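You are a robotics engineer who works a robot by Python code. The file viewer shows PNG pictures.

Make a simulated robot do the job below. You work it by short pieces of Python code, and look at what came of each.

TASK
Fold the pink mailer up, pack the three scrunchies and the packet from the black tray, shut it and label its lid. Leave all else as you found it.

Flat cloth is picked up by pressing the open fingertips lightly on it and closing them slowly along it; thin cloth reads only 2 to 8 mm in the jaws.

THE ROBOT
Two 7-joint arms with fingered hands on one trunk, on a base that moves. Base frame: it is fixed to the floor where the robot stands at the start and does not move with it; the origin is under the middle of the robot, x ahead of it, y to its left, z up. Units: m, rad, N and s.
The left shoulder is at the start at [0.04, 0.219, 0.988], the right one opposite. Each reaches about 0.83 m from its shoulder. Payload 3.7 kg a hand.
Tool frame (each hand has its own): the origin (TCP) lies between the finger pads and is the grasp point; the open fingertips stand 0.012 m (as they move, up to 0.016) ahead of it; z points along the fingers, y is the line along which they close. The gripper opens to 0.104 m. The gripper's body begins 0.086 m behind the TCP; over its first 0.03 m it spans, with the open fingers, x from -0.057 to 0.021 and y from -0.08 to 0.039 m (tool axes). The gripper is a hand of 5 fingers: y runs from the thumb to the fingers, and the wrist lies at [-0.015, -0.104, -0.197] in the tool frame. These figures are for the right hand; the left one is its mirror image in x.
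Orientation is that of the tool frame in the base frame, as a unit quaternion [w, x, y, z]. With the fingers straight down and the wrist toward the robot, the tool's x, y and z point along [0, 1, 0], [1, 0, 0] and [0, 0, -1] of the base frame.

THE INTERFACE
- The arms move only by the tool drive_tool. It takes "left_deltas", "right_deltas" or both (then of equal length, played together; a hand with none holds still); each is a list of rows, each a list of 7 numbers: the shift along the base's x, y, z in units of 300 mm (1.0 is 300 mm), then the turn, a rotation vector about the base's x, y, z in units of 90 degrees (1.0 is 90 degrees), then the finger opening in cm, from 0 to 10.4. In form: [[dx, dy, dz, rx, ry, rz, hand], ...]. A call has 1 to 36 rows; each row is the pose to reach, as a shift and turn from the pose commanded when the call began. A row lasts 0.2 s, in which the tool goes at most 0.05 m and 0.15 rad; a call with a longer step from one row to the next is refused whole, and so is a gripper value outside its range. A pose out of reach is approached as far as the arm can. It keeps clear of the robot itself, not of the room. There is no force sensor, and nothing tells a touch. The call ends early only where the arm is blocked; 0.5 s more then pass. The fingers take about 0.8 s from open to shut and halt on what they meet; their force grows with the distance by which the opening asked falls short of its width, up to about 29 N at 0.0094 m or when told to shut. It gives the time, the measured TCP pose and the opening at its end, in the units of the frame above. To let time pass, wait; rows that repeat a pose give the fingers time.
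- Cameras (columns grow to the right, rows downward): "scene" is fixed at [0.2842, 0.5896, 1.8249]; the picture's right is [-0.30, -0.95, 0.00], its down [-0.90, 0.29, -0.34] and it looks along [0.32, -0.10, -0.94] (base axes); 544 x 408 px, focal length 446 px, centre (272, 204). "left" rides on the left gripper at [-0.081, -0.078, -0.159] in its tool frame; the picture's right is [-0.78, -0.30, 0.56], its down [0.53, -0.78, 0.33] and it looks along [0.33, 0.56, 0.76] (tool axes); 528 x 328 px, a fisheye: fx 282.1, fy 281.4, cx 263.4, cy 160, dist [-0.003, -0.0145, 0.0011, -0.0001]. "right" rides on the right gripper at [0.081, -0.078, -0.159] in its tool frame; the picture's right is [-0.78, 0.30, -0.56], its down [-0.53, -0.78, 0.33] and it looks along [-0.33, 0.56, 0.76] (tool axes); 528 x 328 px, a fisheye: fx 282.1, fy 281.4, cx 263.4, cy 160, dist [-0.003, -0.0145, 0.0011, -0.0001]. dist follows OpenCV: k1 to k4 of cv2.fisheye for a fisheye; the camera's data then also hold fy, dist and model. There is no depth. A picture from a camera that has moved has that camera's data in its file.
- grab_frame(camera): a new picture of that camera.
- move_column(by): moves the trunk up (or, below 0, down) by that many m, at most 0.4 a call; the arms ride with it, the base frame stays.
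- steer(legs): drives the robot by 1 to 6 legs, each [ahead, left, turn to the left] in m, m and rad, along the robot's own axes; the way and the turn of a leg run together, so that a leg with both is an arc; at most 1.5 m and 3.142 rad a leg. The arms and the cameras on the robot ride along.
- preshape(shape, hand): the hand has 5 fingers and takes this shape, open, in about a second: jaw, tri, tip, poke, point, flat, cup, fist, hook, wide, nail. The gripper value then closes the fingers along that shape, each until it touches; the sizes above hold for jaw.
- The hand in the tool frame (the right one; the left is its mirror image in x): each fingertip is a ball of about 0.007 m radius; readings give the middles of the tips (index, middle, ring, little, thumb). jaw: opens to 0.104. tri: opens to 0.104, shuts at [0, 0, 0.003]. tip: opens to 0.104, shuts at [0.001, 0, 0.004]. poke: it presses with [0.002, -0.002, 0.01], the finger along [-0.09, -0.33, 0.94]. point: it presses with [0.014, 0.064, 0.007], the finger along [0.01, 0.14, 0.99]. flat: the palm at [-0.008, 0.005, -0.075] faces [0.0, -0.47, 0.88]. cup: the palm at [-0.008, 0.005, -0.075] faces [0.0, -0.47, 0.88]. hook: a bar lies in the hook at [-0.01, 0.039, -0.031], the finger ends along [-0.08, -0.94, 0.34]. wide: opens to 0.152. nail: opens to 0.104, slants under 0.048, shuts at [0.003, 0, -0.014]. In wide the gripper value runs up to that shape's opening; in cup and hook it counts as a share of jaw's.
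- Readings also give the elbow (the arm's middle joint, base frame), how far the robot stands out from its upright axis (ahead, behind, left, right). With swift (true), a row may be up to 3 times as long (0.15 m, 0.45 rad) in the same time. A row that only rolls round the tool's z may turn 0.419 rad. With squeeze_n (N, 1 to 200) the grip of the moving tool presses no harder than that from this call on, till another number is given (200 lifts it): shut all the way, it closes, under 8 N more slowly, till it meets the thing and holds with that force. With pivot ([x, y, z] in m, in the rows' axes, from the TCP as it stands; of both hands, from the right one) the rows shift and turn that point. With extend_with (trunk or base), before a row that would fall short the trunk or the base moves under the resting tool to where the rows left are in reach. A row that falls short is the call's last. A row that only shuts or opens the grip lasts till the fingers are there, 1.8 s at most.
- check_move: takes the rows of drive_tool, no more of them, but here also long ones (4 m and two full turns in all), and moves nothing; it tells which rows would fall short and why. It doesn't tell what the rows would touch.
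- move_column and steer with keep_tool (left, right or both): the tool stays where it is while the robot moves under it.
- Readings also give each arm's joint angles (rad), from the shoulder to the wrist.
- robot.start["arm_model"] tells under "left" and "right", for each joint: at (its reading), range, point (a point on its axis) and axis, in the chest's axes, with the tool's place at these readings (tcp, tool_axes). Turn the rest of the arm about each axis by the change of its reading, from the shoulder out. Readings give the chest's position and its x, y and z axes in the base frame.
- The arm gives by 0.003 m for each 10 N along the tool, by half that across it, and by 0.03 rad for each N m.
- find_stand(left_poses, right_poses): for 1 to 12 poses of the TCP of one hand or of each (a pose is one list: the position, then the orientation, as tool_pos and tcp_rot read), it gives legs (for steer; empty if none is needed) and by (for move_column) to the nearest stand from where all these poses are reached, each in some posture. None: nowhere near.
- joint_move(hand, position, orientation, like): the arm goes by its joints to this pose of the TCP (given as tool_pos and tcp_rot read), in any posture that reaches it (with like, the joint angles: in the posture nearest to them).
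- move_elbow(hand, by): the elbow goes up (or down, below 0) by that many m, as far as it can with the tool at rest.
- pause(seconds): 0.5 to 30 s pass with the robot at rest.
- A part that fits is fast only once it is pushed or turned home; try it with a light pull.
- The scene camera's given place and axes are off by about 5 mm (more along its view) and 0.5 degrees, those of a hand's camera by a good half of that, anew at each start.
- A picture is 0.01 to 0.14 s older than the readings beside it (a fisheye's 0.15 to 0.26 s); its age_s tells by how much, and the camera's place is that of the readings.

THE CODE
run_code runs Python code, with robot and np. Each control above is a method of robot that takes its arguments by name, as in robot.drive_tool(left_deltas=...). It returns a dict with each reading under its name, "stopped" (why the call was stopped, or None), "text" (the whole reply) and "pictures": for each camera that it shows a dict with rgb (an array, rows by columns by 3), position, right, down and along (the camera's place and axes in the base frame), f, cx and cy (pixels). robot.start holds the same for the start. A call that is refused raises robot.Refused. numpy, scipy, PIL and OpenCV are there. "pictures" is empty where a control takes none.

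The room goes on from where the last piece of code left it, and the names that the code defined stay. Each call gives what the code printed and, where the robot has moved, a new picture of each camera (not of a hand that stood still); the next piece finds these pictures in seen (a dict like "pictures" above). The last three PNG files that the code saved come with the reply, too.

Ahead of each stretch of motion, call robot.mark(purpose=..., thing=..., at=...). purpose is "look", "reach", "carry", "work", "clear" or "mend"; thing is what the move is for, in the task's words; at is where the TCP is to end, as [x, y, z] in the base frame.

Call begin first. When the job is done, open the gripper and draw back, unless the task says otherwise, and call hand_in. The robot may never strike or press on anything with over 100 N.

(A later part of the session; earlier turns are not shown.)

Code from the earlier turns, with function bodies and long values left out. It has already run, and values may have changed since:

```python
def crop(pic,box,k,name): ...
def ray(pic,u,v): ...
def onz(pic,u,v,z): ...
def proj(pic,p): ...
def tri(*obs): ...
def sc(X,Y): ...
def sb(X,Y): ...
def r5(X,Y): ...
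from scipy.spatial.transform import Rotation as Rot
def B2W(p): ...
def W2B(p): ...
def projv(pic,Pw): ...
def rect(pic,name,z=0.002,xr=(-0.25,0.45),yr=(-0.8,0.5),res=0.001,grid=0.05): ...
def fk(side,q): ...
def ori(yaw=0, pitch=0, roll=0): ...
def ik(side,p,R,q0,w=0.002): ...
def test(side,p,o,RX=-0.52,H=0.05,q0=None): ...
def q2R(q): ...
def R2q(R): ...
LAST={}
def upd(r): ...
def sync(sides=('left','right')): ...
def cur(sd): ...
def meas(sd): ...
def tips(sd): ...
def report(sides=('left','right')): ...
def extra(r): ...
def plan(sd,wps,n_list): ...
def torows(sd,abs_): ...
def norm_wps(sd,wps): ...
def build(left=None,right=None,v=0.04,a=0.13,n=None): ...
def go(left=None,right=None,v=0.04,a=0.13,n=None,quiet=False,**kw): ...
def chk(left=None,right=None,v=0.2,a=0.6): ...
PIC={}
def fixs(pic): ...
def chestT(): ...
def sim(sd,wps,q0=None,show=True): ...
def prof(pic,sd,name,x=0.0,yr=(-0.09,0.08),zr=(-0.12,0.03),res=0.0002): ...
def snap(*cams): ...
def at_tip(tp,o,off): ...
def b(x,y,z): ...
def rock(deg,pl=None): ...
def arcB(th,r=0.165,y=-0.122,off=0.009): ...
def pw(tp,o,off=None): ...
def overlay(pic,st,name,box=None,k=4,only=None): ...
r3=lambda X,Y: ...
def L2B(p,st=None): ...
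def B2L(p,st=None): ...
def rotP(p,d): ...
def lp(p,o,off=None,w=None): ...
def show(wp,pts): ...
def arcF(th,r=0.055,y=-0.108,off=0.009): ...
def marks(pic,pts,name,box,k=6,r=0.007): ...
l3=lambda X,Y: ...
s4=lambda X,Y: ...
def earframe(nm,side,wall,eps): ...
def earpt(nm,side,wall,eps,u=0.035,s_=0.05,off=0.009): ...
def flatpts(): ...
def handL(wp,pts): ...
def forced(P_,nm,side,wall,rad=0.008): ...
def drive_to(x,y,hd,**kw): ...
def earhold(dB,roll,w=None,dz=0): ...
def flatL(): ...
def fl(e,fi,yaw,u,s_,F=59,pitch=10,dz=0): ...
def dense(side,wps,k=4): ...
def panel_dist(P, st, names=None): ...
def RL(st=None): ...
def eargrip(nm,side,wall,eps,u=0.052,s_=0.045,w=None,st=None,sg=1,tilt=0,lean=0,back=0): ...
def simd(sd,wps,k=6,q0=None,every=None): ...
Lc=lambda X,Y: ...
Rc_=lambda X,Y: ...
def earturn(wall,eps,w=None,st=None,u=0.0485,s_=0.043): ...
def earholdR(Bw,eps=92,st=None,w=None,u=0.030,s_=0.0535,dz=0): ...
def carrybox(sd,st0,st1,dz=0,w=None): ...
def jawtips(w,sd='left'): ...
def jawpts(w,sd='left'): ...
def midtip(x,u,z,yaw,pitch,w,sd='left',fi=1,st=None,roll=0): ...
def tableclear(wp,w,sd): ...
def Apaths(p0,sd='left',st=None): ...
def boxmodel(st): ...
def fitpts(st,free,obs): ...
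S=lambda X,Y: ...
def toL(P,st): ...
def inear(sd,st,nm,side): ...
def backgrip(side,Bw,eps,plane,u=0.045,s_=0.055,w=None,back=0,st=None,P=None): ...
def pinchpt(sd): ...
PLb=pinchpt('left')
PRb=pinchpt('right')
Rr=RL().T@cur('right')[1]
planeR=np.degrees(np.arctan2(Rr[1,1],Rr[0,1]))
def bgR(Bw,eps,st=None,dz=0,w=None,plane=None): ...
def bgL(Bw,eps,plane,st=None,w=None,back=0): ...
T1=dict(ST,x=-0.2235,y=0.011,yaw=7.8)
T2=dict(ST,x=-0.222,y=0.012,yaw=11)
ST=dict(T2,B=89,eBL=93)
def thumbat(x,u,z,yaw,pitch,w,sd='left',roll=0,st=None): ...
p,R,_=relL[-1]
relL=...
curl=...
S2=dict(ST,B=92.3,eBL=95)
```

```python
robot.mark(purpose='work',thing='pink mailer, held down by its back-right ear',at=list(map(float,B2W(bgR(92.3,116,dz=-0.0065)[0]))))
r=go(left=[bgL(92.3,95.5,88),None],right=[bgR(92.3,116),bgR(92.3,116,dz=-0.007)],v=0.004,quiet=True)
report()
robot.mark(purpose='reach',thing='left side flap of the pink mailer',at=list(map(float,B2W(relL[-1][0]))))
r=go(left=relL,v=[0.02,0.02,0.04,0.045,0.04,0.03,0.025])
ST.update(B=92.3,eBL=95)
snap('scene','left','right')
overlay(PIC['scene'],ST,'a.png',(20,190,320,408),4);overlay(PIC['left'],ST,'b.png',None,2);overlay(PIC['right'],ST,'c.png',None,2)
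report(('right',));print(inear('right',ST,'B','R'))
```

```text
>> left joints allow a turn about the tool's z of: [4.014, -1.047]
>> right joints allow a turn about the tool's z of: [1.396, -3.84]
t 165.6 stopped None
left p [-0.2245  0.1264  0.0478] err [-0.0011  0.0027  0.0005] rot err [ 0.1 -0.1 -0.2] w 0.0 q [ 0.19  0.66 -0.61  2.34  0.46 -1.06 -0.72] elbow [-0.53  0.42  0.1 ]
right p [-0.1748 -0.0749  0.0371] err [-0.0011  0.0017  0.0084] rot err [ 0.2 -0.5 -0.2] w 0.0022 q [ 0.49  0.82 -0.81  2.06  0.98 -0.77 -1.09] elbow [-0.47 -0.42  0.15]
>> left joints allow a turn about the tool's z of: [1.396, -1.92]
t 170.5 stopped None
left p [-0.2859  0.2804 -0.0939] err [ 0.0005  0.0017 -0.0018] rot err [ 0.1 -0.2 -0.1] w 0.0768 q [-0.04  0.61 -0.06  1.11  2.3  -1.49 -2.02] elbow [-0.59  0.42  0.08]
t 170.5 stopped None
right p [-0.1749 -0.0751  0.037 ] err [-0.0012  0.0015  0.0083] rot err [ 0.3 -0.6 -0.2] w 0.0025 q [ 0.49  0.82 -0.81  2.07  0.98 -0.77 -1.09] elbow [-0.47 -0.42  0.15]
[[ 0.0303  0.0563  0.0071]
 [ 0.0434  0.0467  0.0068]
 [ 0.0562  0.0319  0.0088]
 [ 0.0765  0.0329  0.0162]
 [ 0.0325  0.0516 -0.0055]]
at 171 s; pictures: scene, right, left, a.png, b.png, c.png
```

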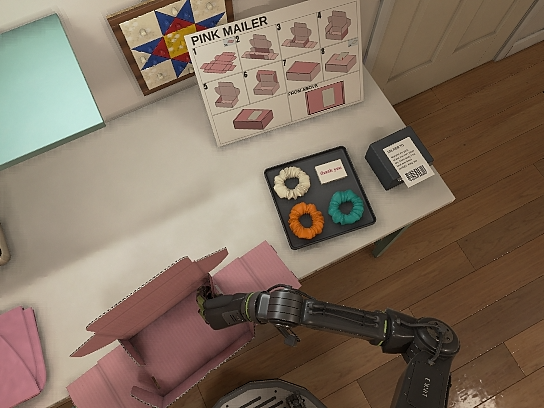

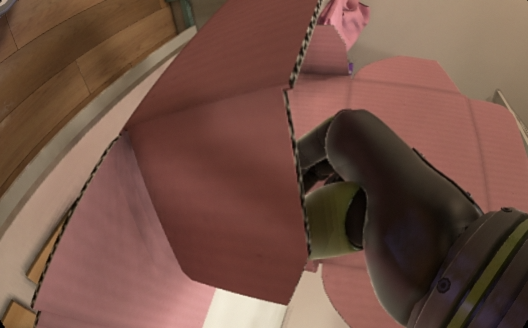

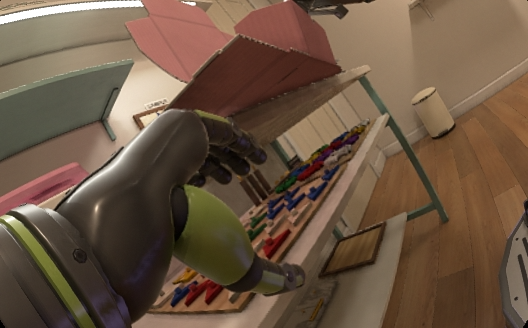

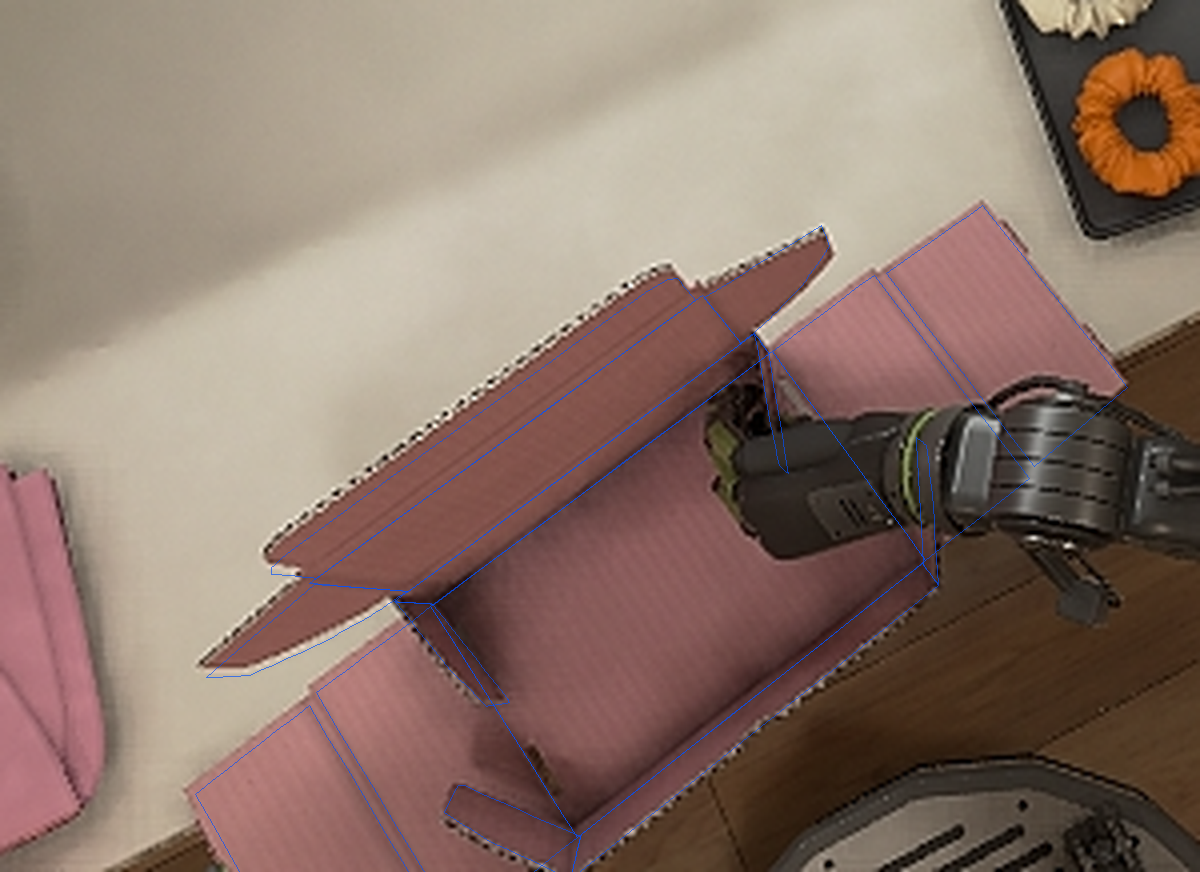

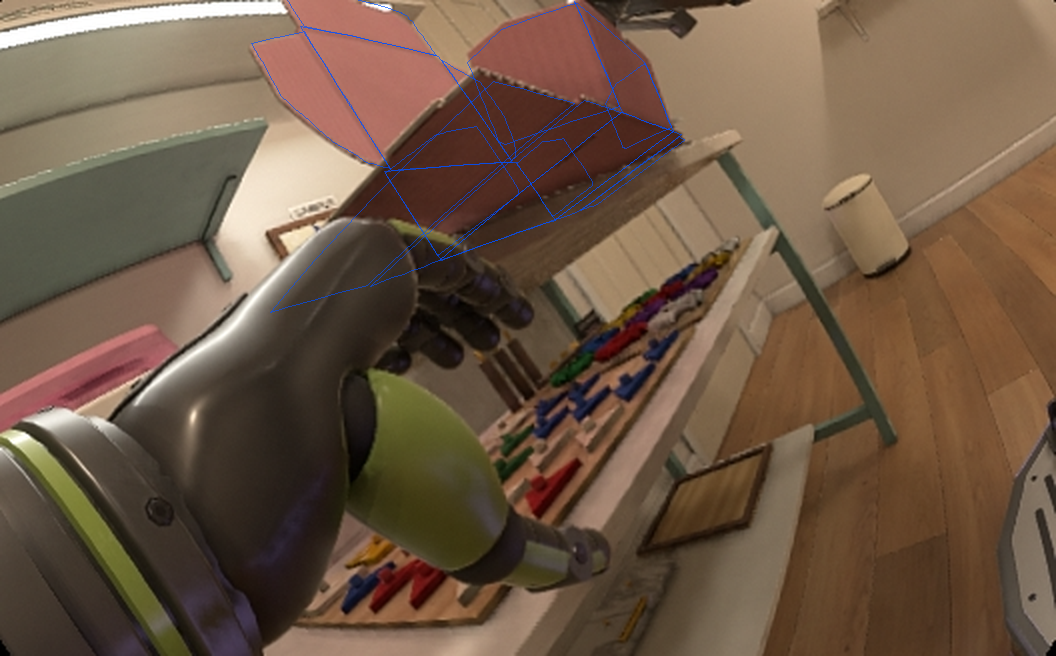

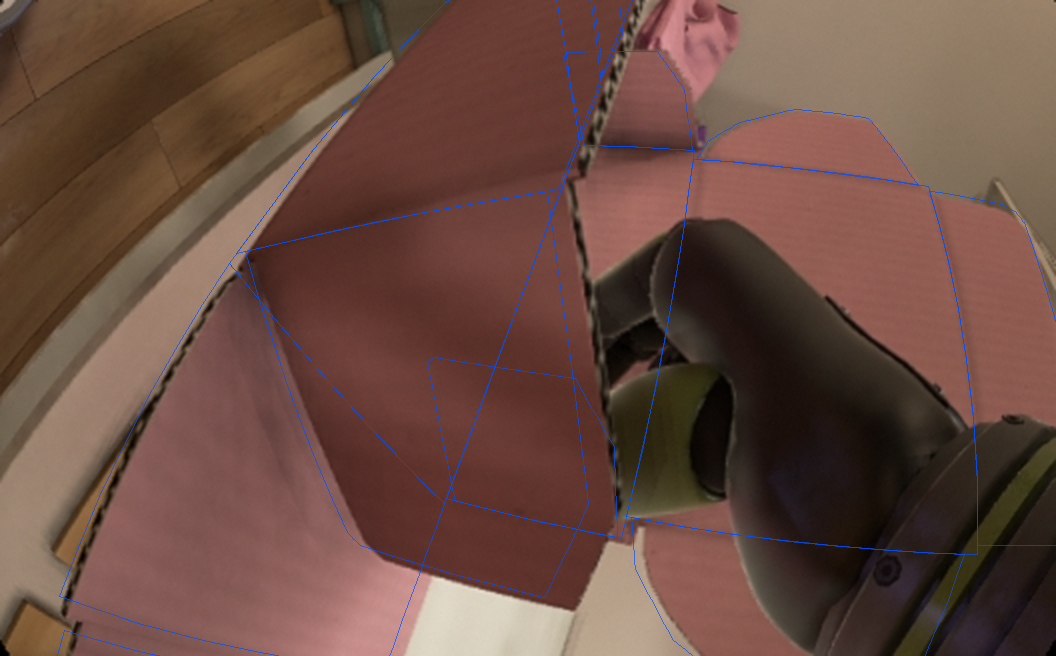

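```python
ST.update(B=91.5)
robot.mark(purpose='work',thing='left side flap of the pink mailer',at=list(map(float,B2W(curl[-1][0]))))
r=go(left=curl[:4],v=0.025,n=[2,2,1,1])
snap('scene','left','right')
ST.update(oL=18,iL=75)
overlay(PIC['scene'],ST,'a.png',(20,190,320,408),4);overlay(PIC['left'],ST,'b.png',None,2)
report(('right',));print(B2L(tips('left')).round(3))
```

```text
>> left joints allow a turn about the tool's z of: [1.92, -1.571]
t 172.7 stopped None
left p [-0.2718  0.2242  0.0454] err [-0.0026  0.0003  0.0015] rot err [-0.1 -0.4  0.1] w 0.0636 q [-0.08  0.72 -0.04  1.62  2.35 -1.29 -1.65] elbow [-0.6   0.45  0.1 ]
t 172.7 stopped None
right p [-0.1748 -0.0756  0.0357] err [-0.0011  0.001   0.007 ] rot err [ 0.2 -0.6 -0.2] w 0.0019 q [ 0.49  0.82 -0.81  2.07  0.98 -0.77 -1.09] elbow [-0.47 -0.42  0.15]
[[-0.014  0.192  0.076]
 [ 0.003  0.193  0.076]
 [ 0.019  0.196  0.078]
 [ 0.034  0.205  0.087]
 [-0.008  0.238  0.011]]
at 173 s; pictures: scene, left, a.png, b.png
```

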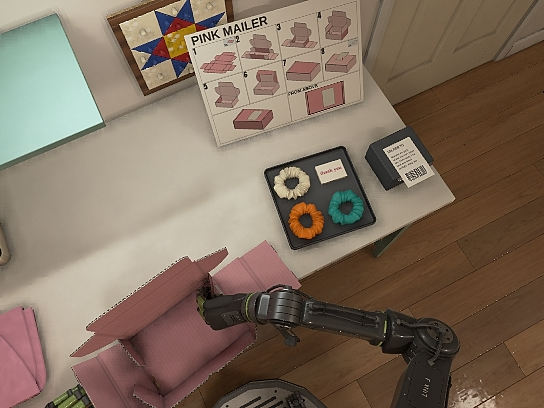

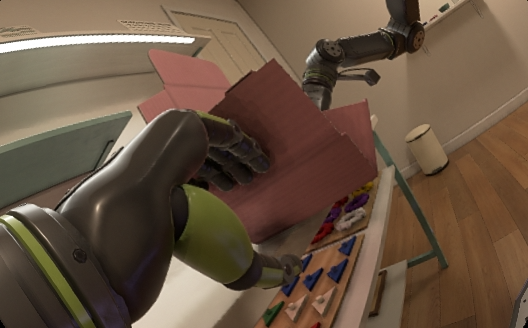

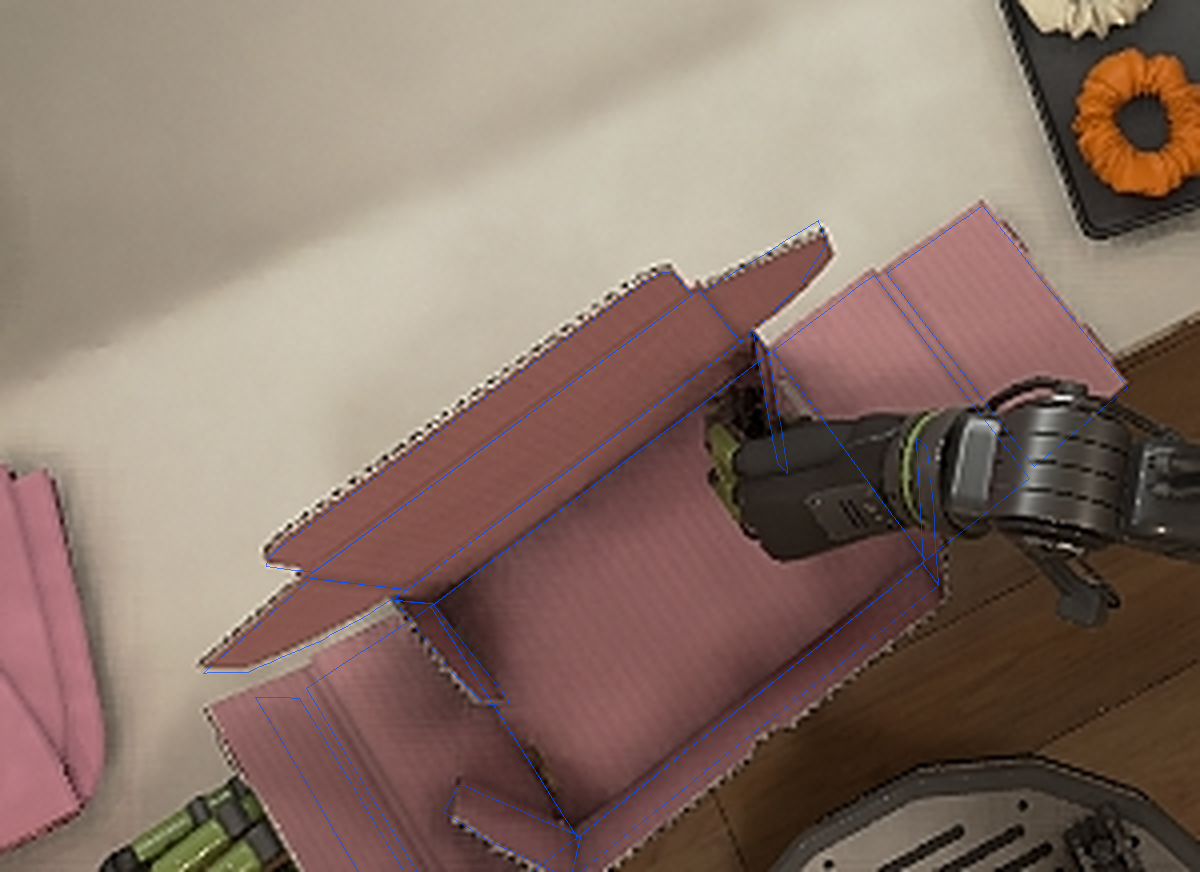

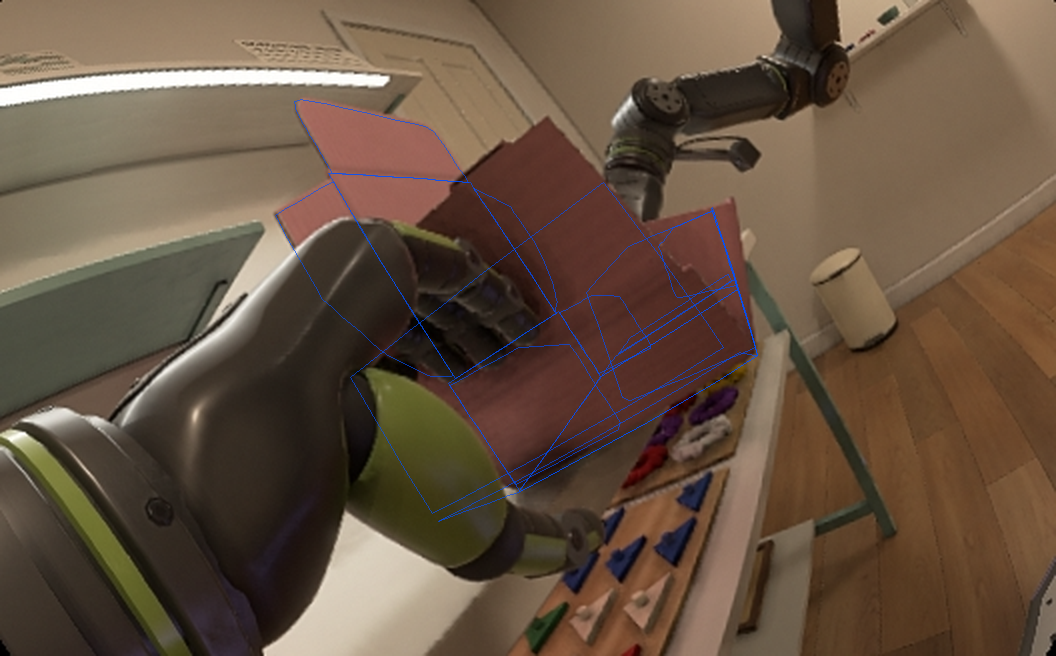

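```python
obs=[(*S(205,709),'iL',2),(*S(308,665),'oL',2),(*Lc(549,116),'iL',3),(*Lc(692,266),'oL',3),(*Lc(733,198),'F',3),(*S(948,594),'F',3),(*S(452,820),'eFL',3)]
ST=fitpts(dict(ST,oL=40,iL=25),['oL','iL','F','eFL'],obs)
overlay(PIC['scene'],ST,'a.png',(20,190,320,408),4);overlay(PIC['left'],ST,'b.png',None,2)
```

```text
{'oL': 49.4859, 'iL': 15.7011, 'F': 65.6829, 'eFL': 65.8276} res [ 2.   0.8  2.8 -1.1  0.9  1.  -0.9  0.4 -4.8  4.4  0.6  1.9  1.4  0.7]
at 173 s; pictures: a.png, b.png
```

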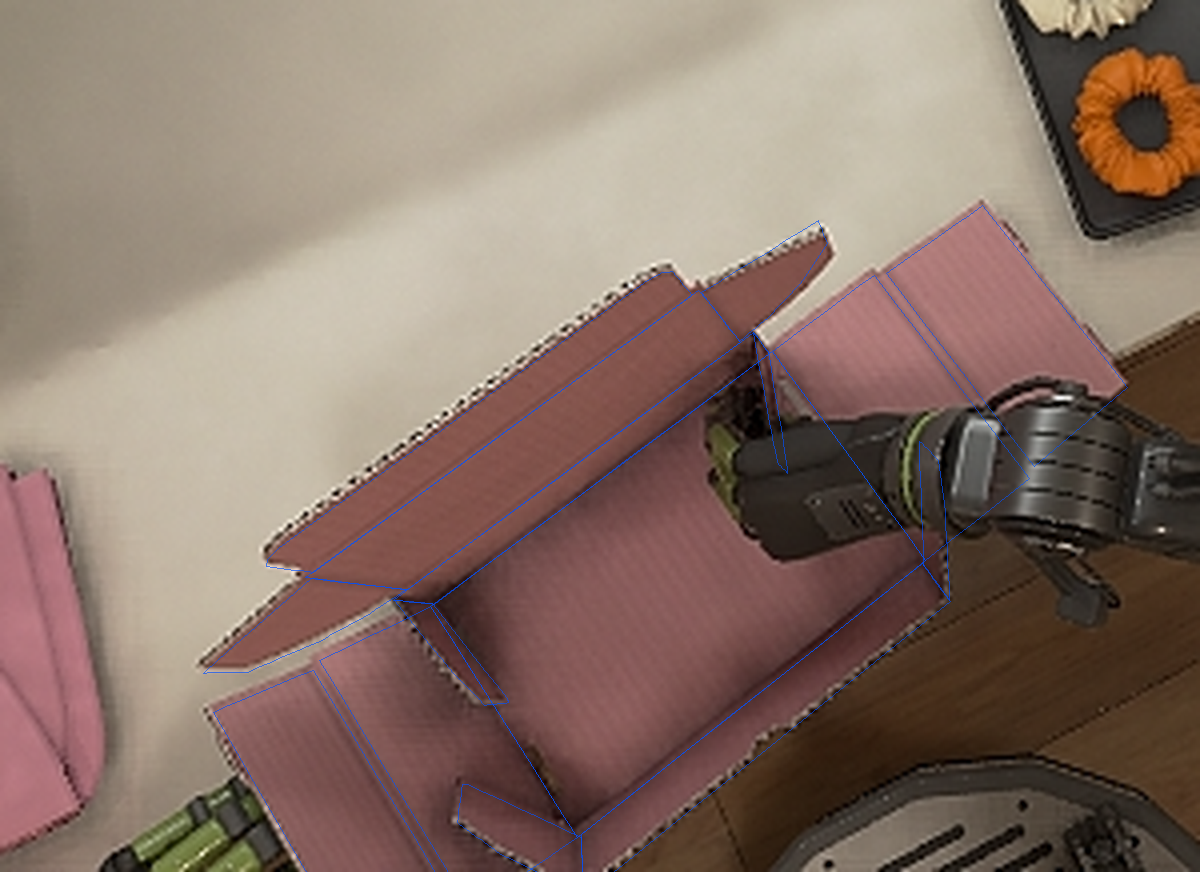

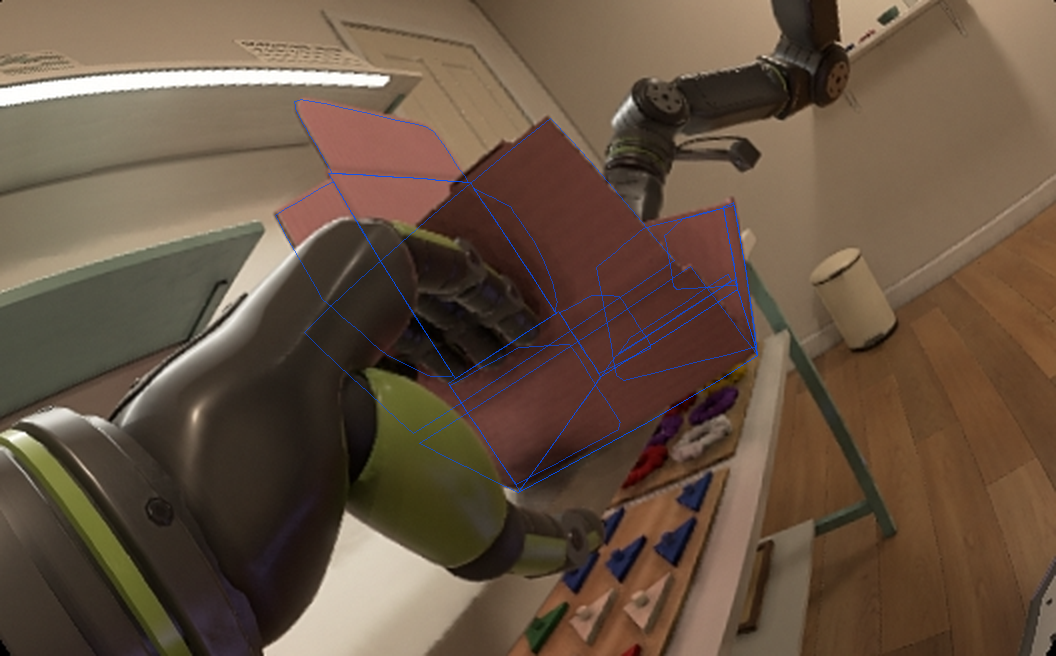

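```python
W=[midtip(0.007,-0.050,0.092,-89,56,5.8),midtip(0.008,-0.026,0.102,-90,57,5.2)]
r=go(left=W,v=0.016,n=[2,2])
snap('scene','left','right')
ST.update(oL=72,iL=22)
overlay(PIC['scene'],ST,'a.png',(20,190,320,408),4);overlay(PIC['left'],ST,'b.png',None,2);overlay(PIC['right'],ST,'c.png',None,2)
report(('right',));print(B2L(tips('left')).round(3))
```

```text
>> left joints allow a turn about the tool's z of: [2.094, -1.222]
t 174.0 stopped None
left p [-0.2583  0.1777  0.0769] err [-0.0015  0.0025  0.0004] rot err [ 0.1  0.1 -0.2] w 0.0502 q [ 0.02  0.7  -0.13  1.71  2.31 -1.2  -1.54] elbow [-0.58  0.44  0.1 ]
t 174.0 stopped None
right p [-0.1748 -0.0757  0.0357] err [-0.0011  0.0009  0.007 ] rot err [ 0.2 -0.6 -0.2] w 0.0019 q [ 0.49  0.82 -0.81  2.07  0.98 -0.77 -1.09] elbow [-0.47 -0.42  0.15]
[[-0.01   0.149  0.101]
 [ 0.007  0.148  0.102]
 [ 0.023  0.15   0.105]
 [ 0.039  0.159  0.113]
 [-0.004  0.185  0.047]]
at 174 s; pictures: scene, left, a.png, b.png, c.png
```

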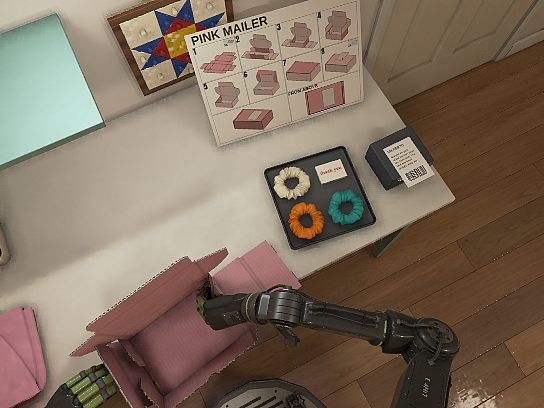

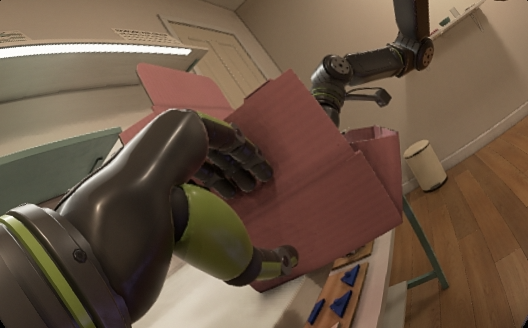

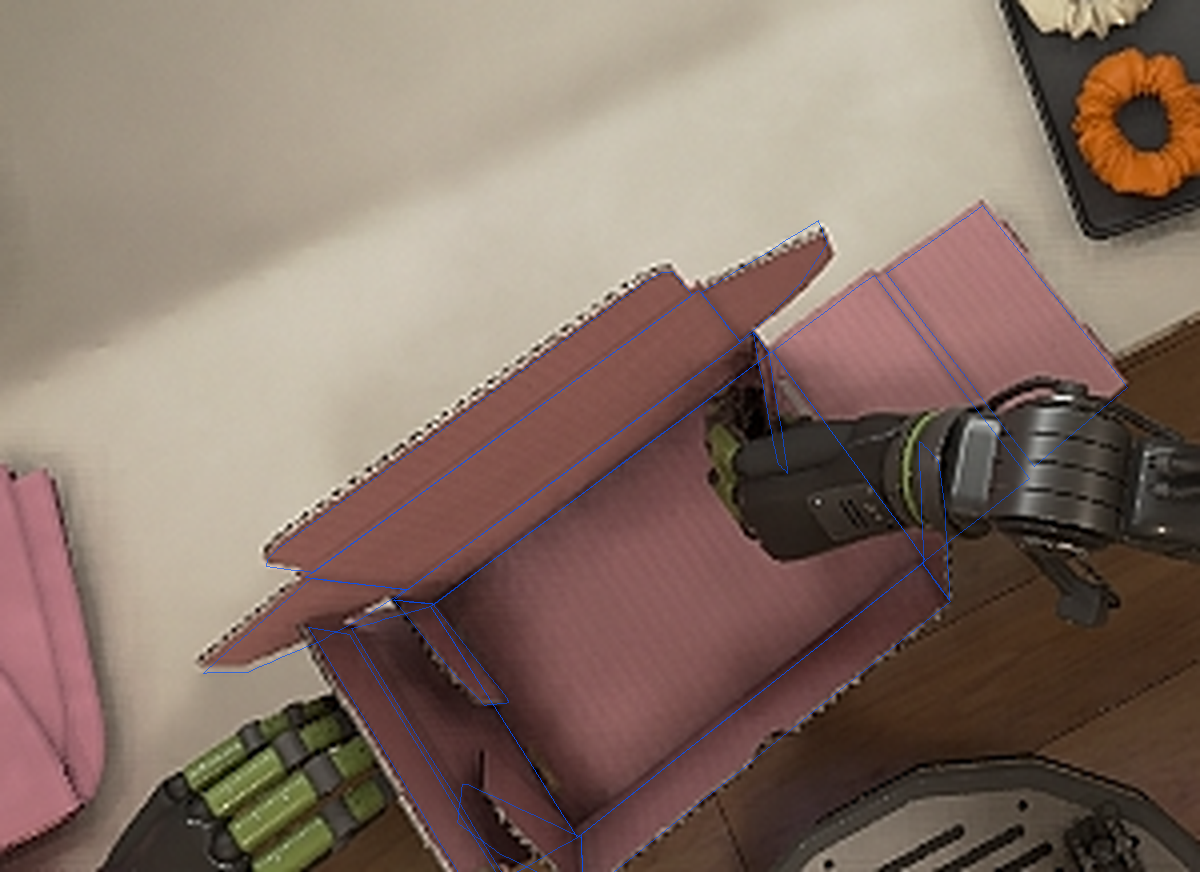

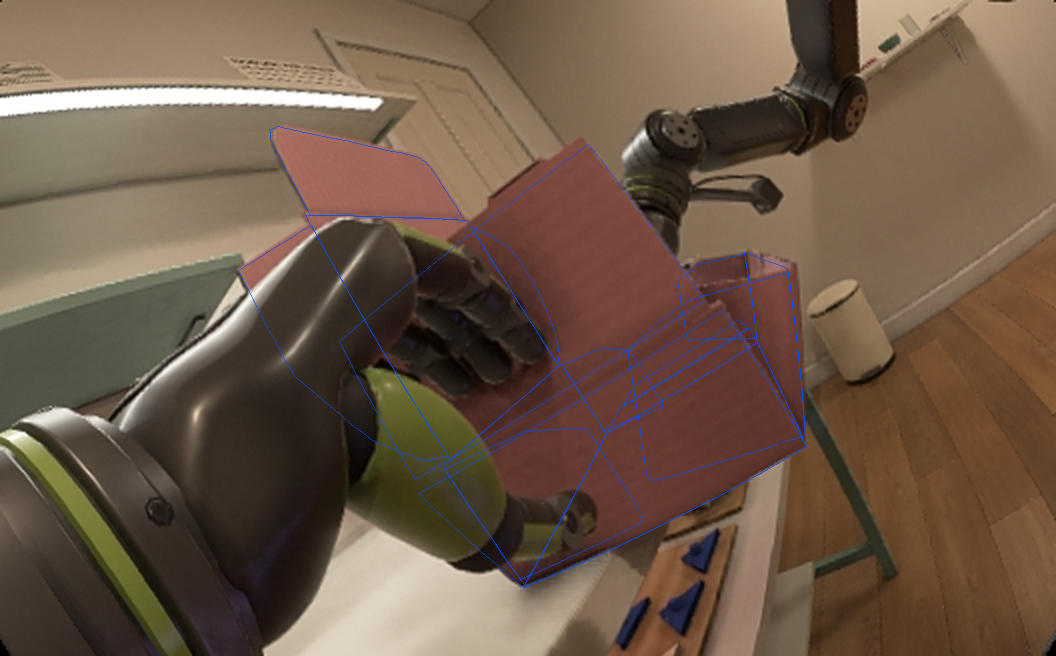

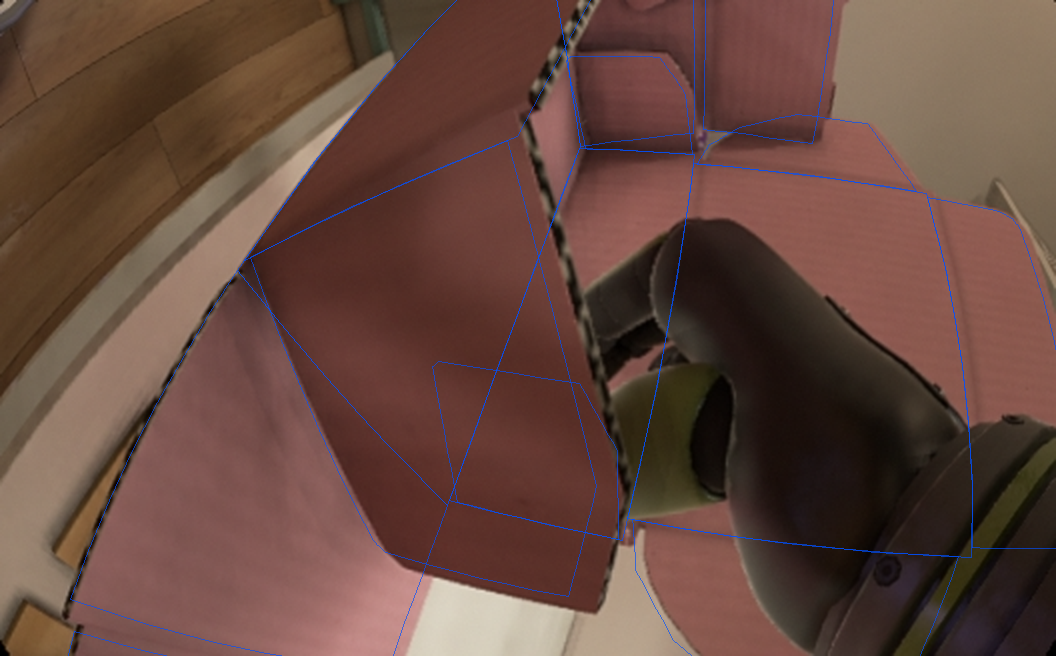

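```python
W=[midtip(0.009,-0.004,0.107,-90,57,4.8),midtip(0.009,0.016,0.106,-90,54,4.8),midtip(0.009,0.034,0.097,-90,47,4.8),thumbat(-0.002,-0.008,0.050,-90,39,4.8,roll=2),thumbat(-0.002,-0.008,0.050,-90,34,4.8,roll=4)]
r=go(left=W,v=0.012,a=0.1,n=[2,2,2,2,1])
snap('scene','left','right')
ST.update(oL=90,iL=95,eFL=90)
overlay(PIC['scene'],ST,'a.png',(20,190,320,408),4);overlay(PIC['left'],ST,'b.png',None,2);overlay(PIC['right'],ST,'c.png',None,2)
report(('right',));print(B2L(tips('left')).round(3))
```

```text
>> left joints allow a turn about the tool's z of: [2.793, -2.269]
t 176.7 stopped None
left p [-0.244   0.114   0.0785] err [0.0009 0.0022 0.0086] rot err [-1.3 -0.5  0.1] w 0.049 q [ 0.26  0.8  -0.44  1.97  1.83 -0.91 -1.09] elbow [-0.53  0.46  0.13]
t 176.7 stopped None
right p [-0.1743 -0.0761  0.0362] err [-0.0007  0.0005  0.0075] rot err [ 0.2 -0.7 -0.2] w 0.0018 q [ 0.49  0.82 -0.81  2.06  0.98 -0.76 -1.09] elbow [-0.48 -0.42  0.15]
[[-0.009  0.076  0.094]
 [ 0.008  0.073  0.095]
 [ 0.023  0.078  0.098]
 [ 0.039  0.084  0.111]
 [-0.001  0.128  0.057]]
at 177 s; pictures: scene, left, a.png, b.png, c.png
```

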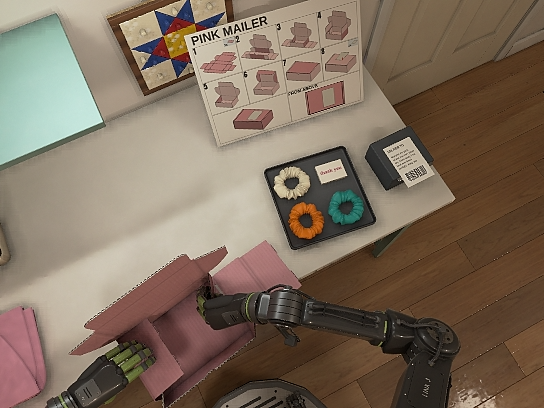

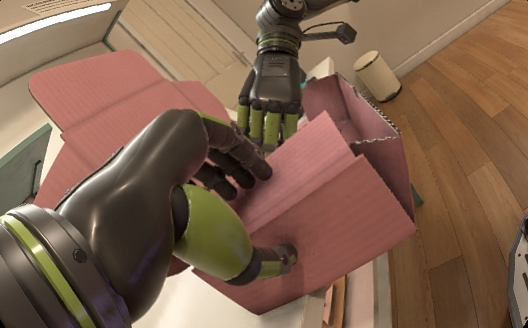

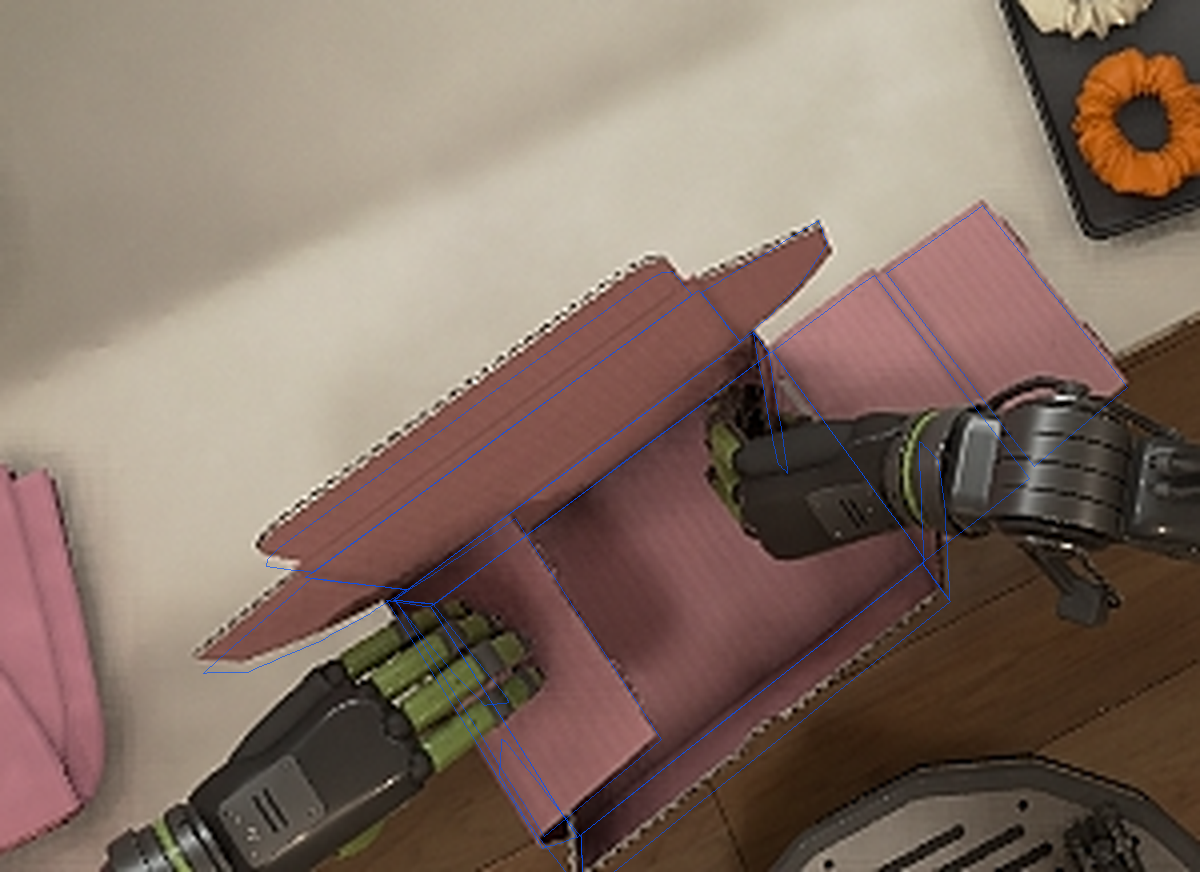

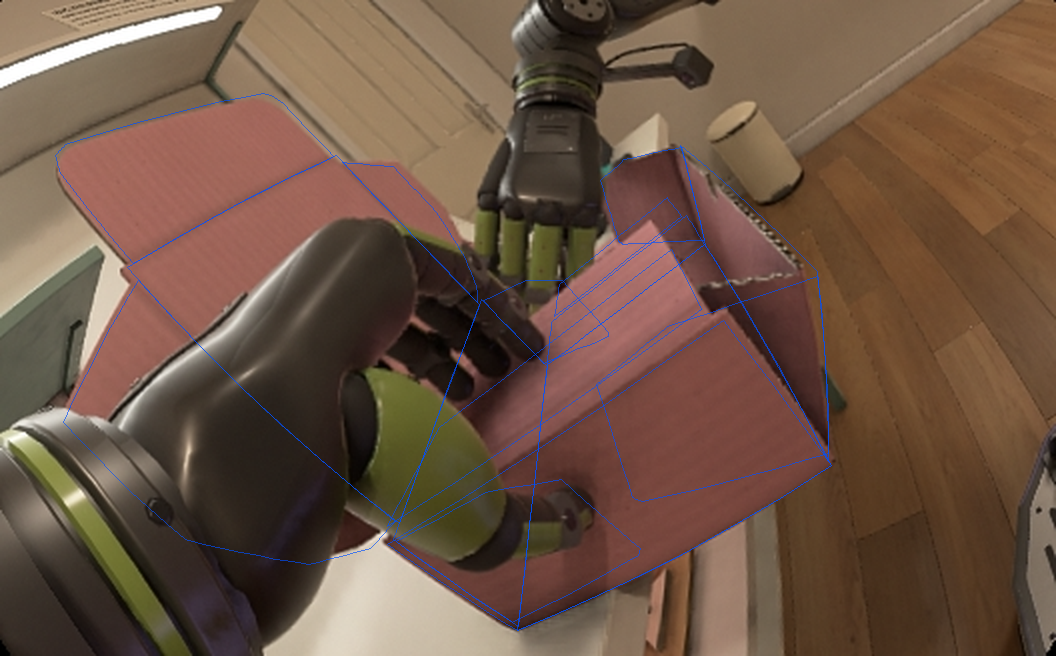

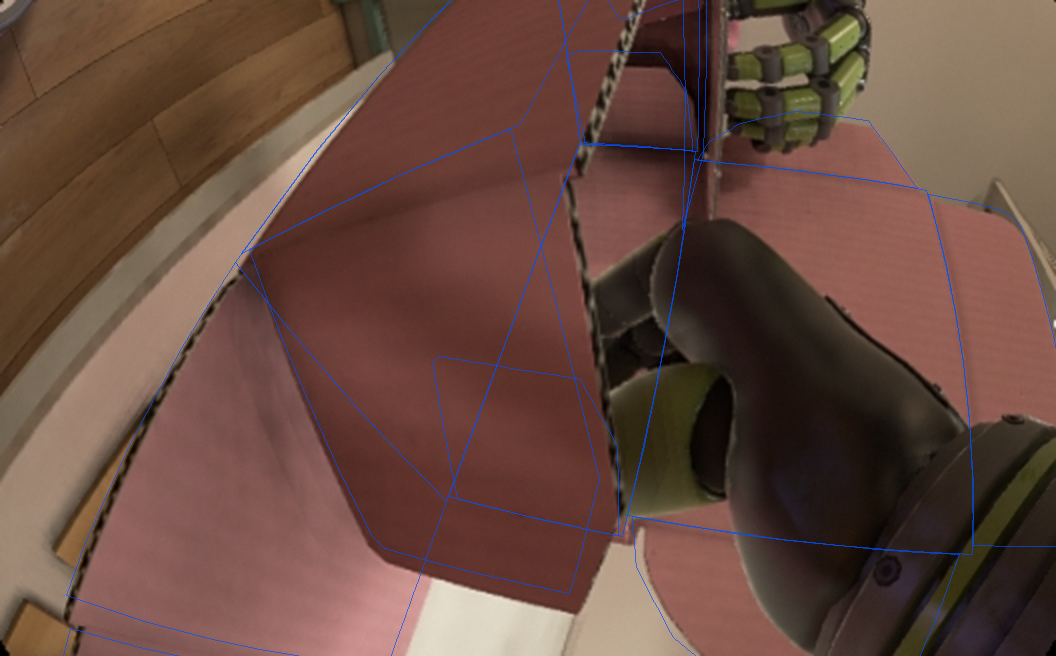

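```python
obs=[(*S(510,515),'iL',2),(*S(655,735),'iL',3),(*S(943,588),'F',3),(*Lc(652,220),'iL',3),(*Lc(727,308),'oL',3),(*Lc(386,540),'oL',2),(*Lc(800,275),'F',2),(*Lc(829,460),'base',3),(*Lc(517,628),'base',2),(*Lc(677,147),'F',3),(*Rc_(668,68),'eBL',3),(*Rc_(712,218),'iL',2),
(*S(192,655),'dL',4),(*S(820,222),'dR',4),(*S(982,202),'iR',2),(*S(1127,383),'iR',3),(*Lc(122,270),'dL',5)]
S2=fitpts(ST,['x','y','z','yaw','rx','ry','oL','iL','F','eBL','B'],obs)
S2['eFL']=115
overlay(PIC['left'],S2,'a.png',(250,50,450,270),5,only=['iL','oL','F','eFL','eFR','base'])
crop(PIC['left'],(250,50,450,270),5,'b.png')
crop(PIC['right'],(270,0,450,140),6,'c.png')
```

```text
{'x': -0.2227, 'y': 0.0123, 'z': 0.0025, 'yaw': 11.3034, 'rx': 0.1636, 'ry': -0.9231, 'oL': 90.0254, 'iL': 85.0638, 'F': 71.1253, 'eBL': 105.971, 'B': 89.9984} res [-0.5  1.4  0.9  2.3  0.3  1.1  1.   0.2 -0.1  1.5 -1.7 -1.2 -0.1 -2.2  1.7  0.7 -1.9 -0.3 -2.6 -0.2 -0.5 -0.1  0.8  5.7  1.5  4.4 -1.4 -1.5 -0.3
  0.6 -0.2  0.8  4.4  2.5]
at 177 s; pictures: a.png, b.png, c.png
```

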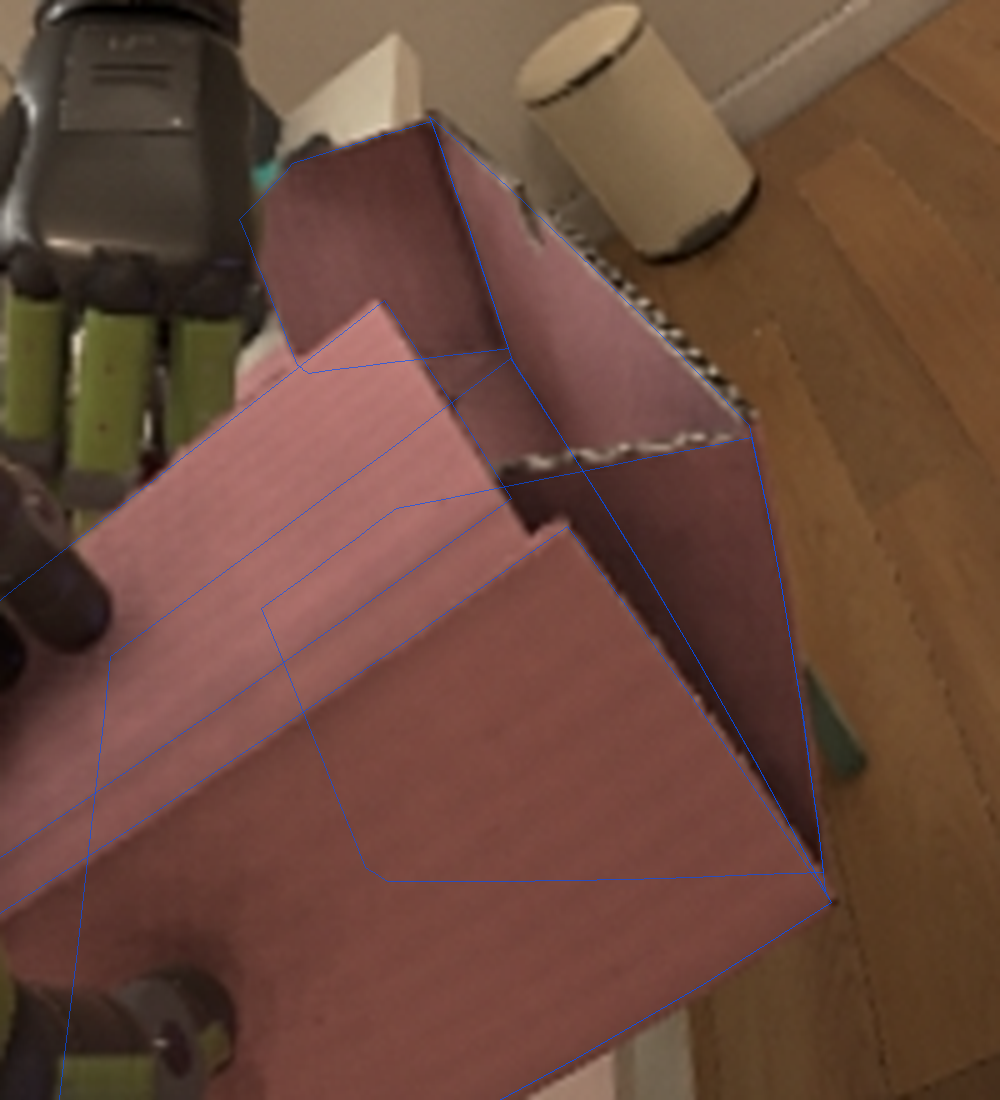

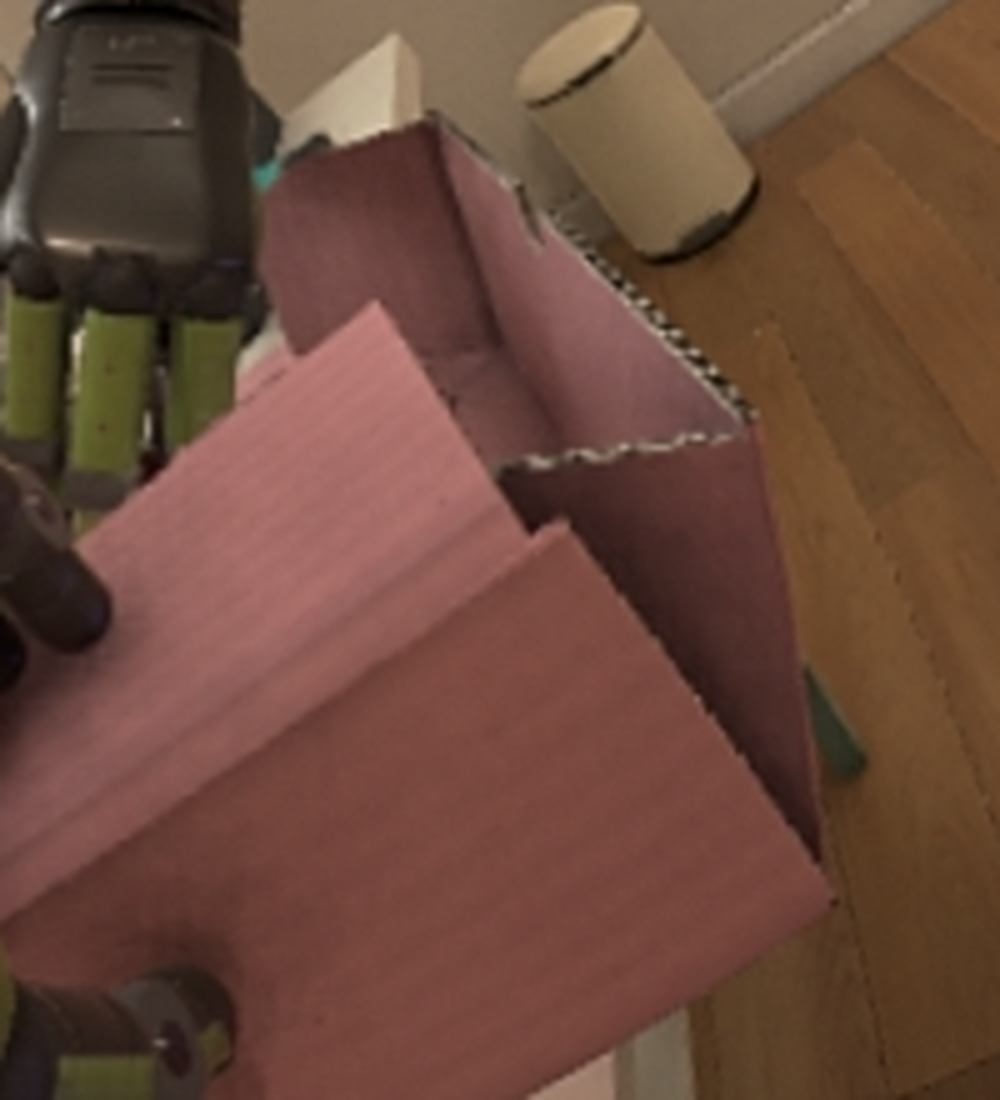

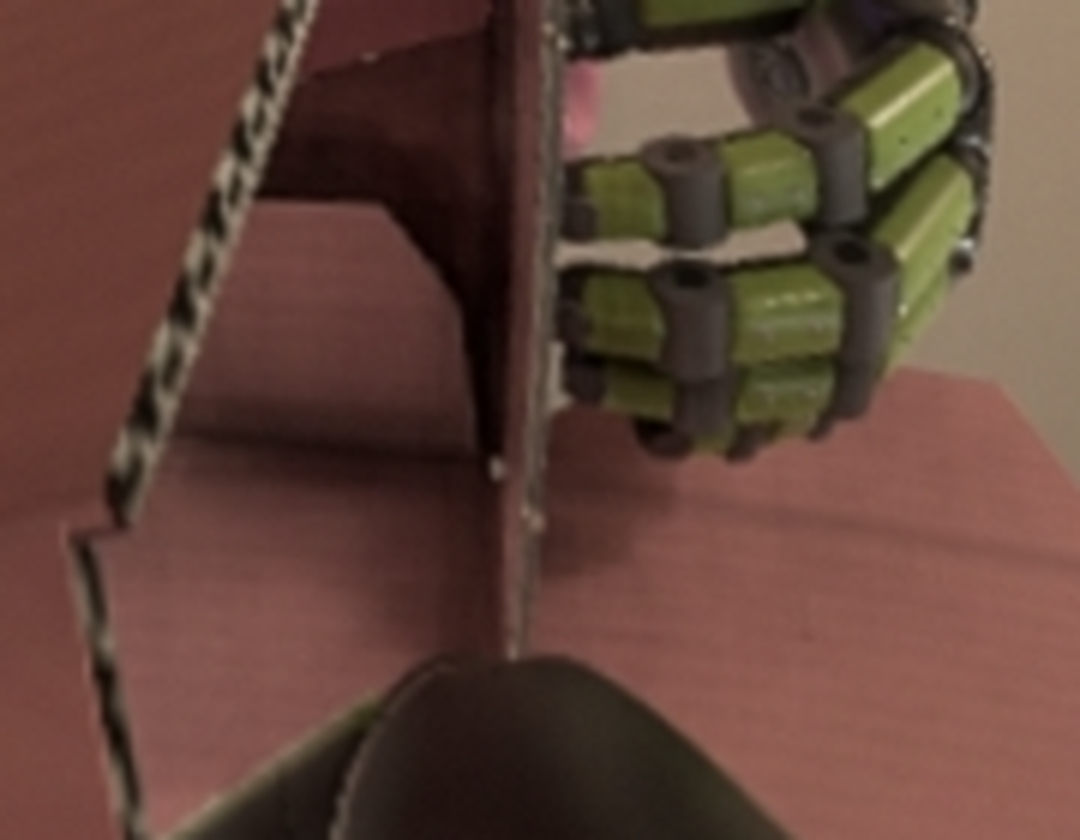

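```python
ST.update(x=-0.2225,y=0.0125,yaw=11.2,F=71)
K1=midtip(0.009,0.030,0.110,-90,47,5.4);K2=midtip(0.009,0.002,0.119,-90,55,5.4)
robot.mark(purpose='mend',thing='left ears of the pink mailer',at=list(map(float,B2W(K2[0]))))
pR,RR,_=cur('right')
r=go(left=[K1,K2,None],right=[None,None,(pR+[0.001,0,0.0115],None,None)],v=0.014,a=0.1,n=[2,2,2])
snap('scene','left','right')
ST.update(oL=72,iL=60,eFL=80,eBL=88,B=89)
overlay(PIC['scene'],ST,'a.png',(20,190,320,408),4);overlay(PIC['left'],ST,'b.png',None,2);overlay(PIC['right'],ST,'c.png',None,2)
print(B2L(tips('left')).round(3));print(inear('right',ST,'B','R'))
```

```text
>> left joints allow a turn about the tool's z of: [2.269, -1.047]
>> right joints allow a turn about the tool's z of: [1.396, -3.84]
t 178.5 stopped None
left p [-0.252   0.1517  0.0929] err [-0.0003  0.0019 -0.0005] rot err [ 0.2 -0.1  0.2] w 0.0535 q [ 0.06  0.71 -0.19  1.81  2.26 -1.08 -1.46] elbow [-0.57  0.44  0.1 ]
right p [-0.1746 -0.0757  0.0402] err [-0.0019  0.0009 -0.    ] rot err [-0.   0.3 -0.2] w 0.0011 q [ 0.51  0.82 -0.81  2.07  0.99 -0.79 -1.08] elbow [-0.47 -0.42  0.15]
[[-0.008  0.119  0.118]
 [ 0.009  0.119  0.119]
 [ 0.026  0.123  0.121]
 [ 0.041  0.131  0.13 ]
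 [-0.001  0.159  0.063]]
[[ 0.0304  0.0573  0.004 ]
 [ 0.0458  0.046   0.0052]
 [ 0.0576  0.0337  0.0063]
 [ 0.0779  0.0355  0.0134]
 [ 0.0317  0.0527 -0.0079]]
at 179 s; pictures: scene, right, left, a.png, b.png, c.png
```

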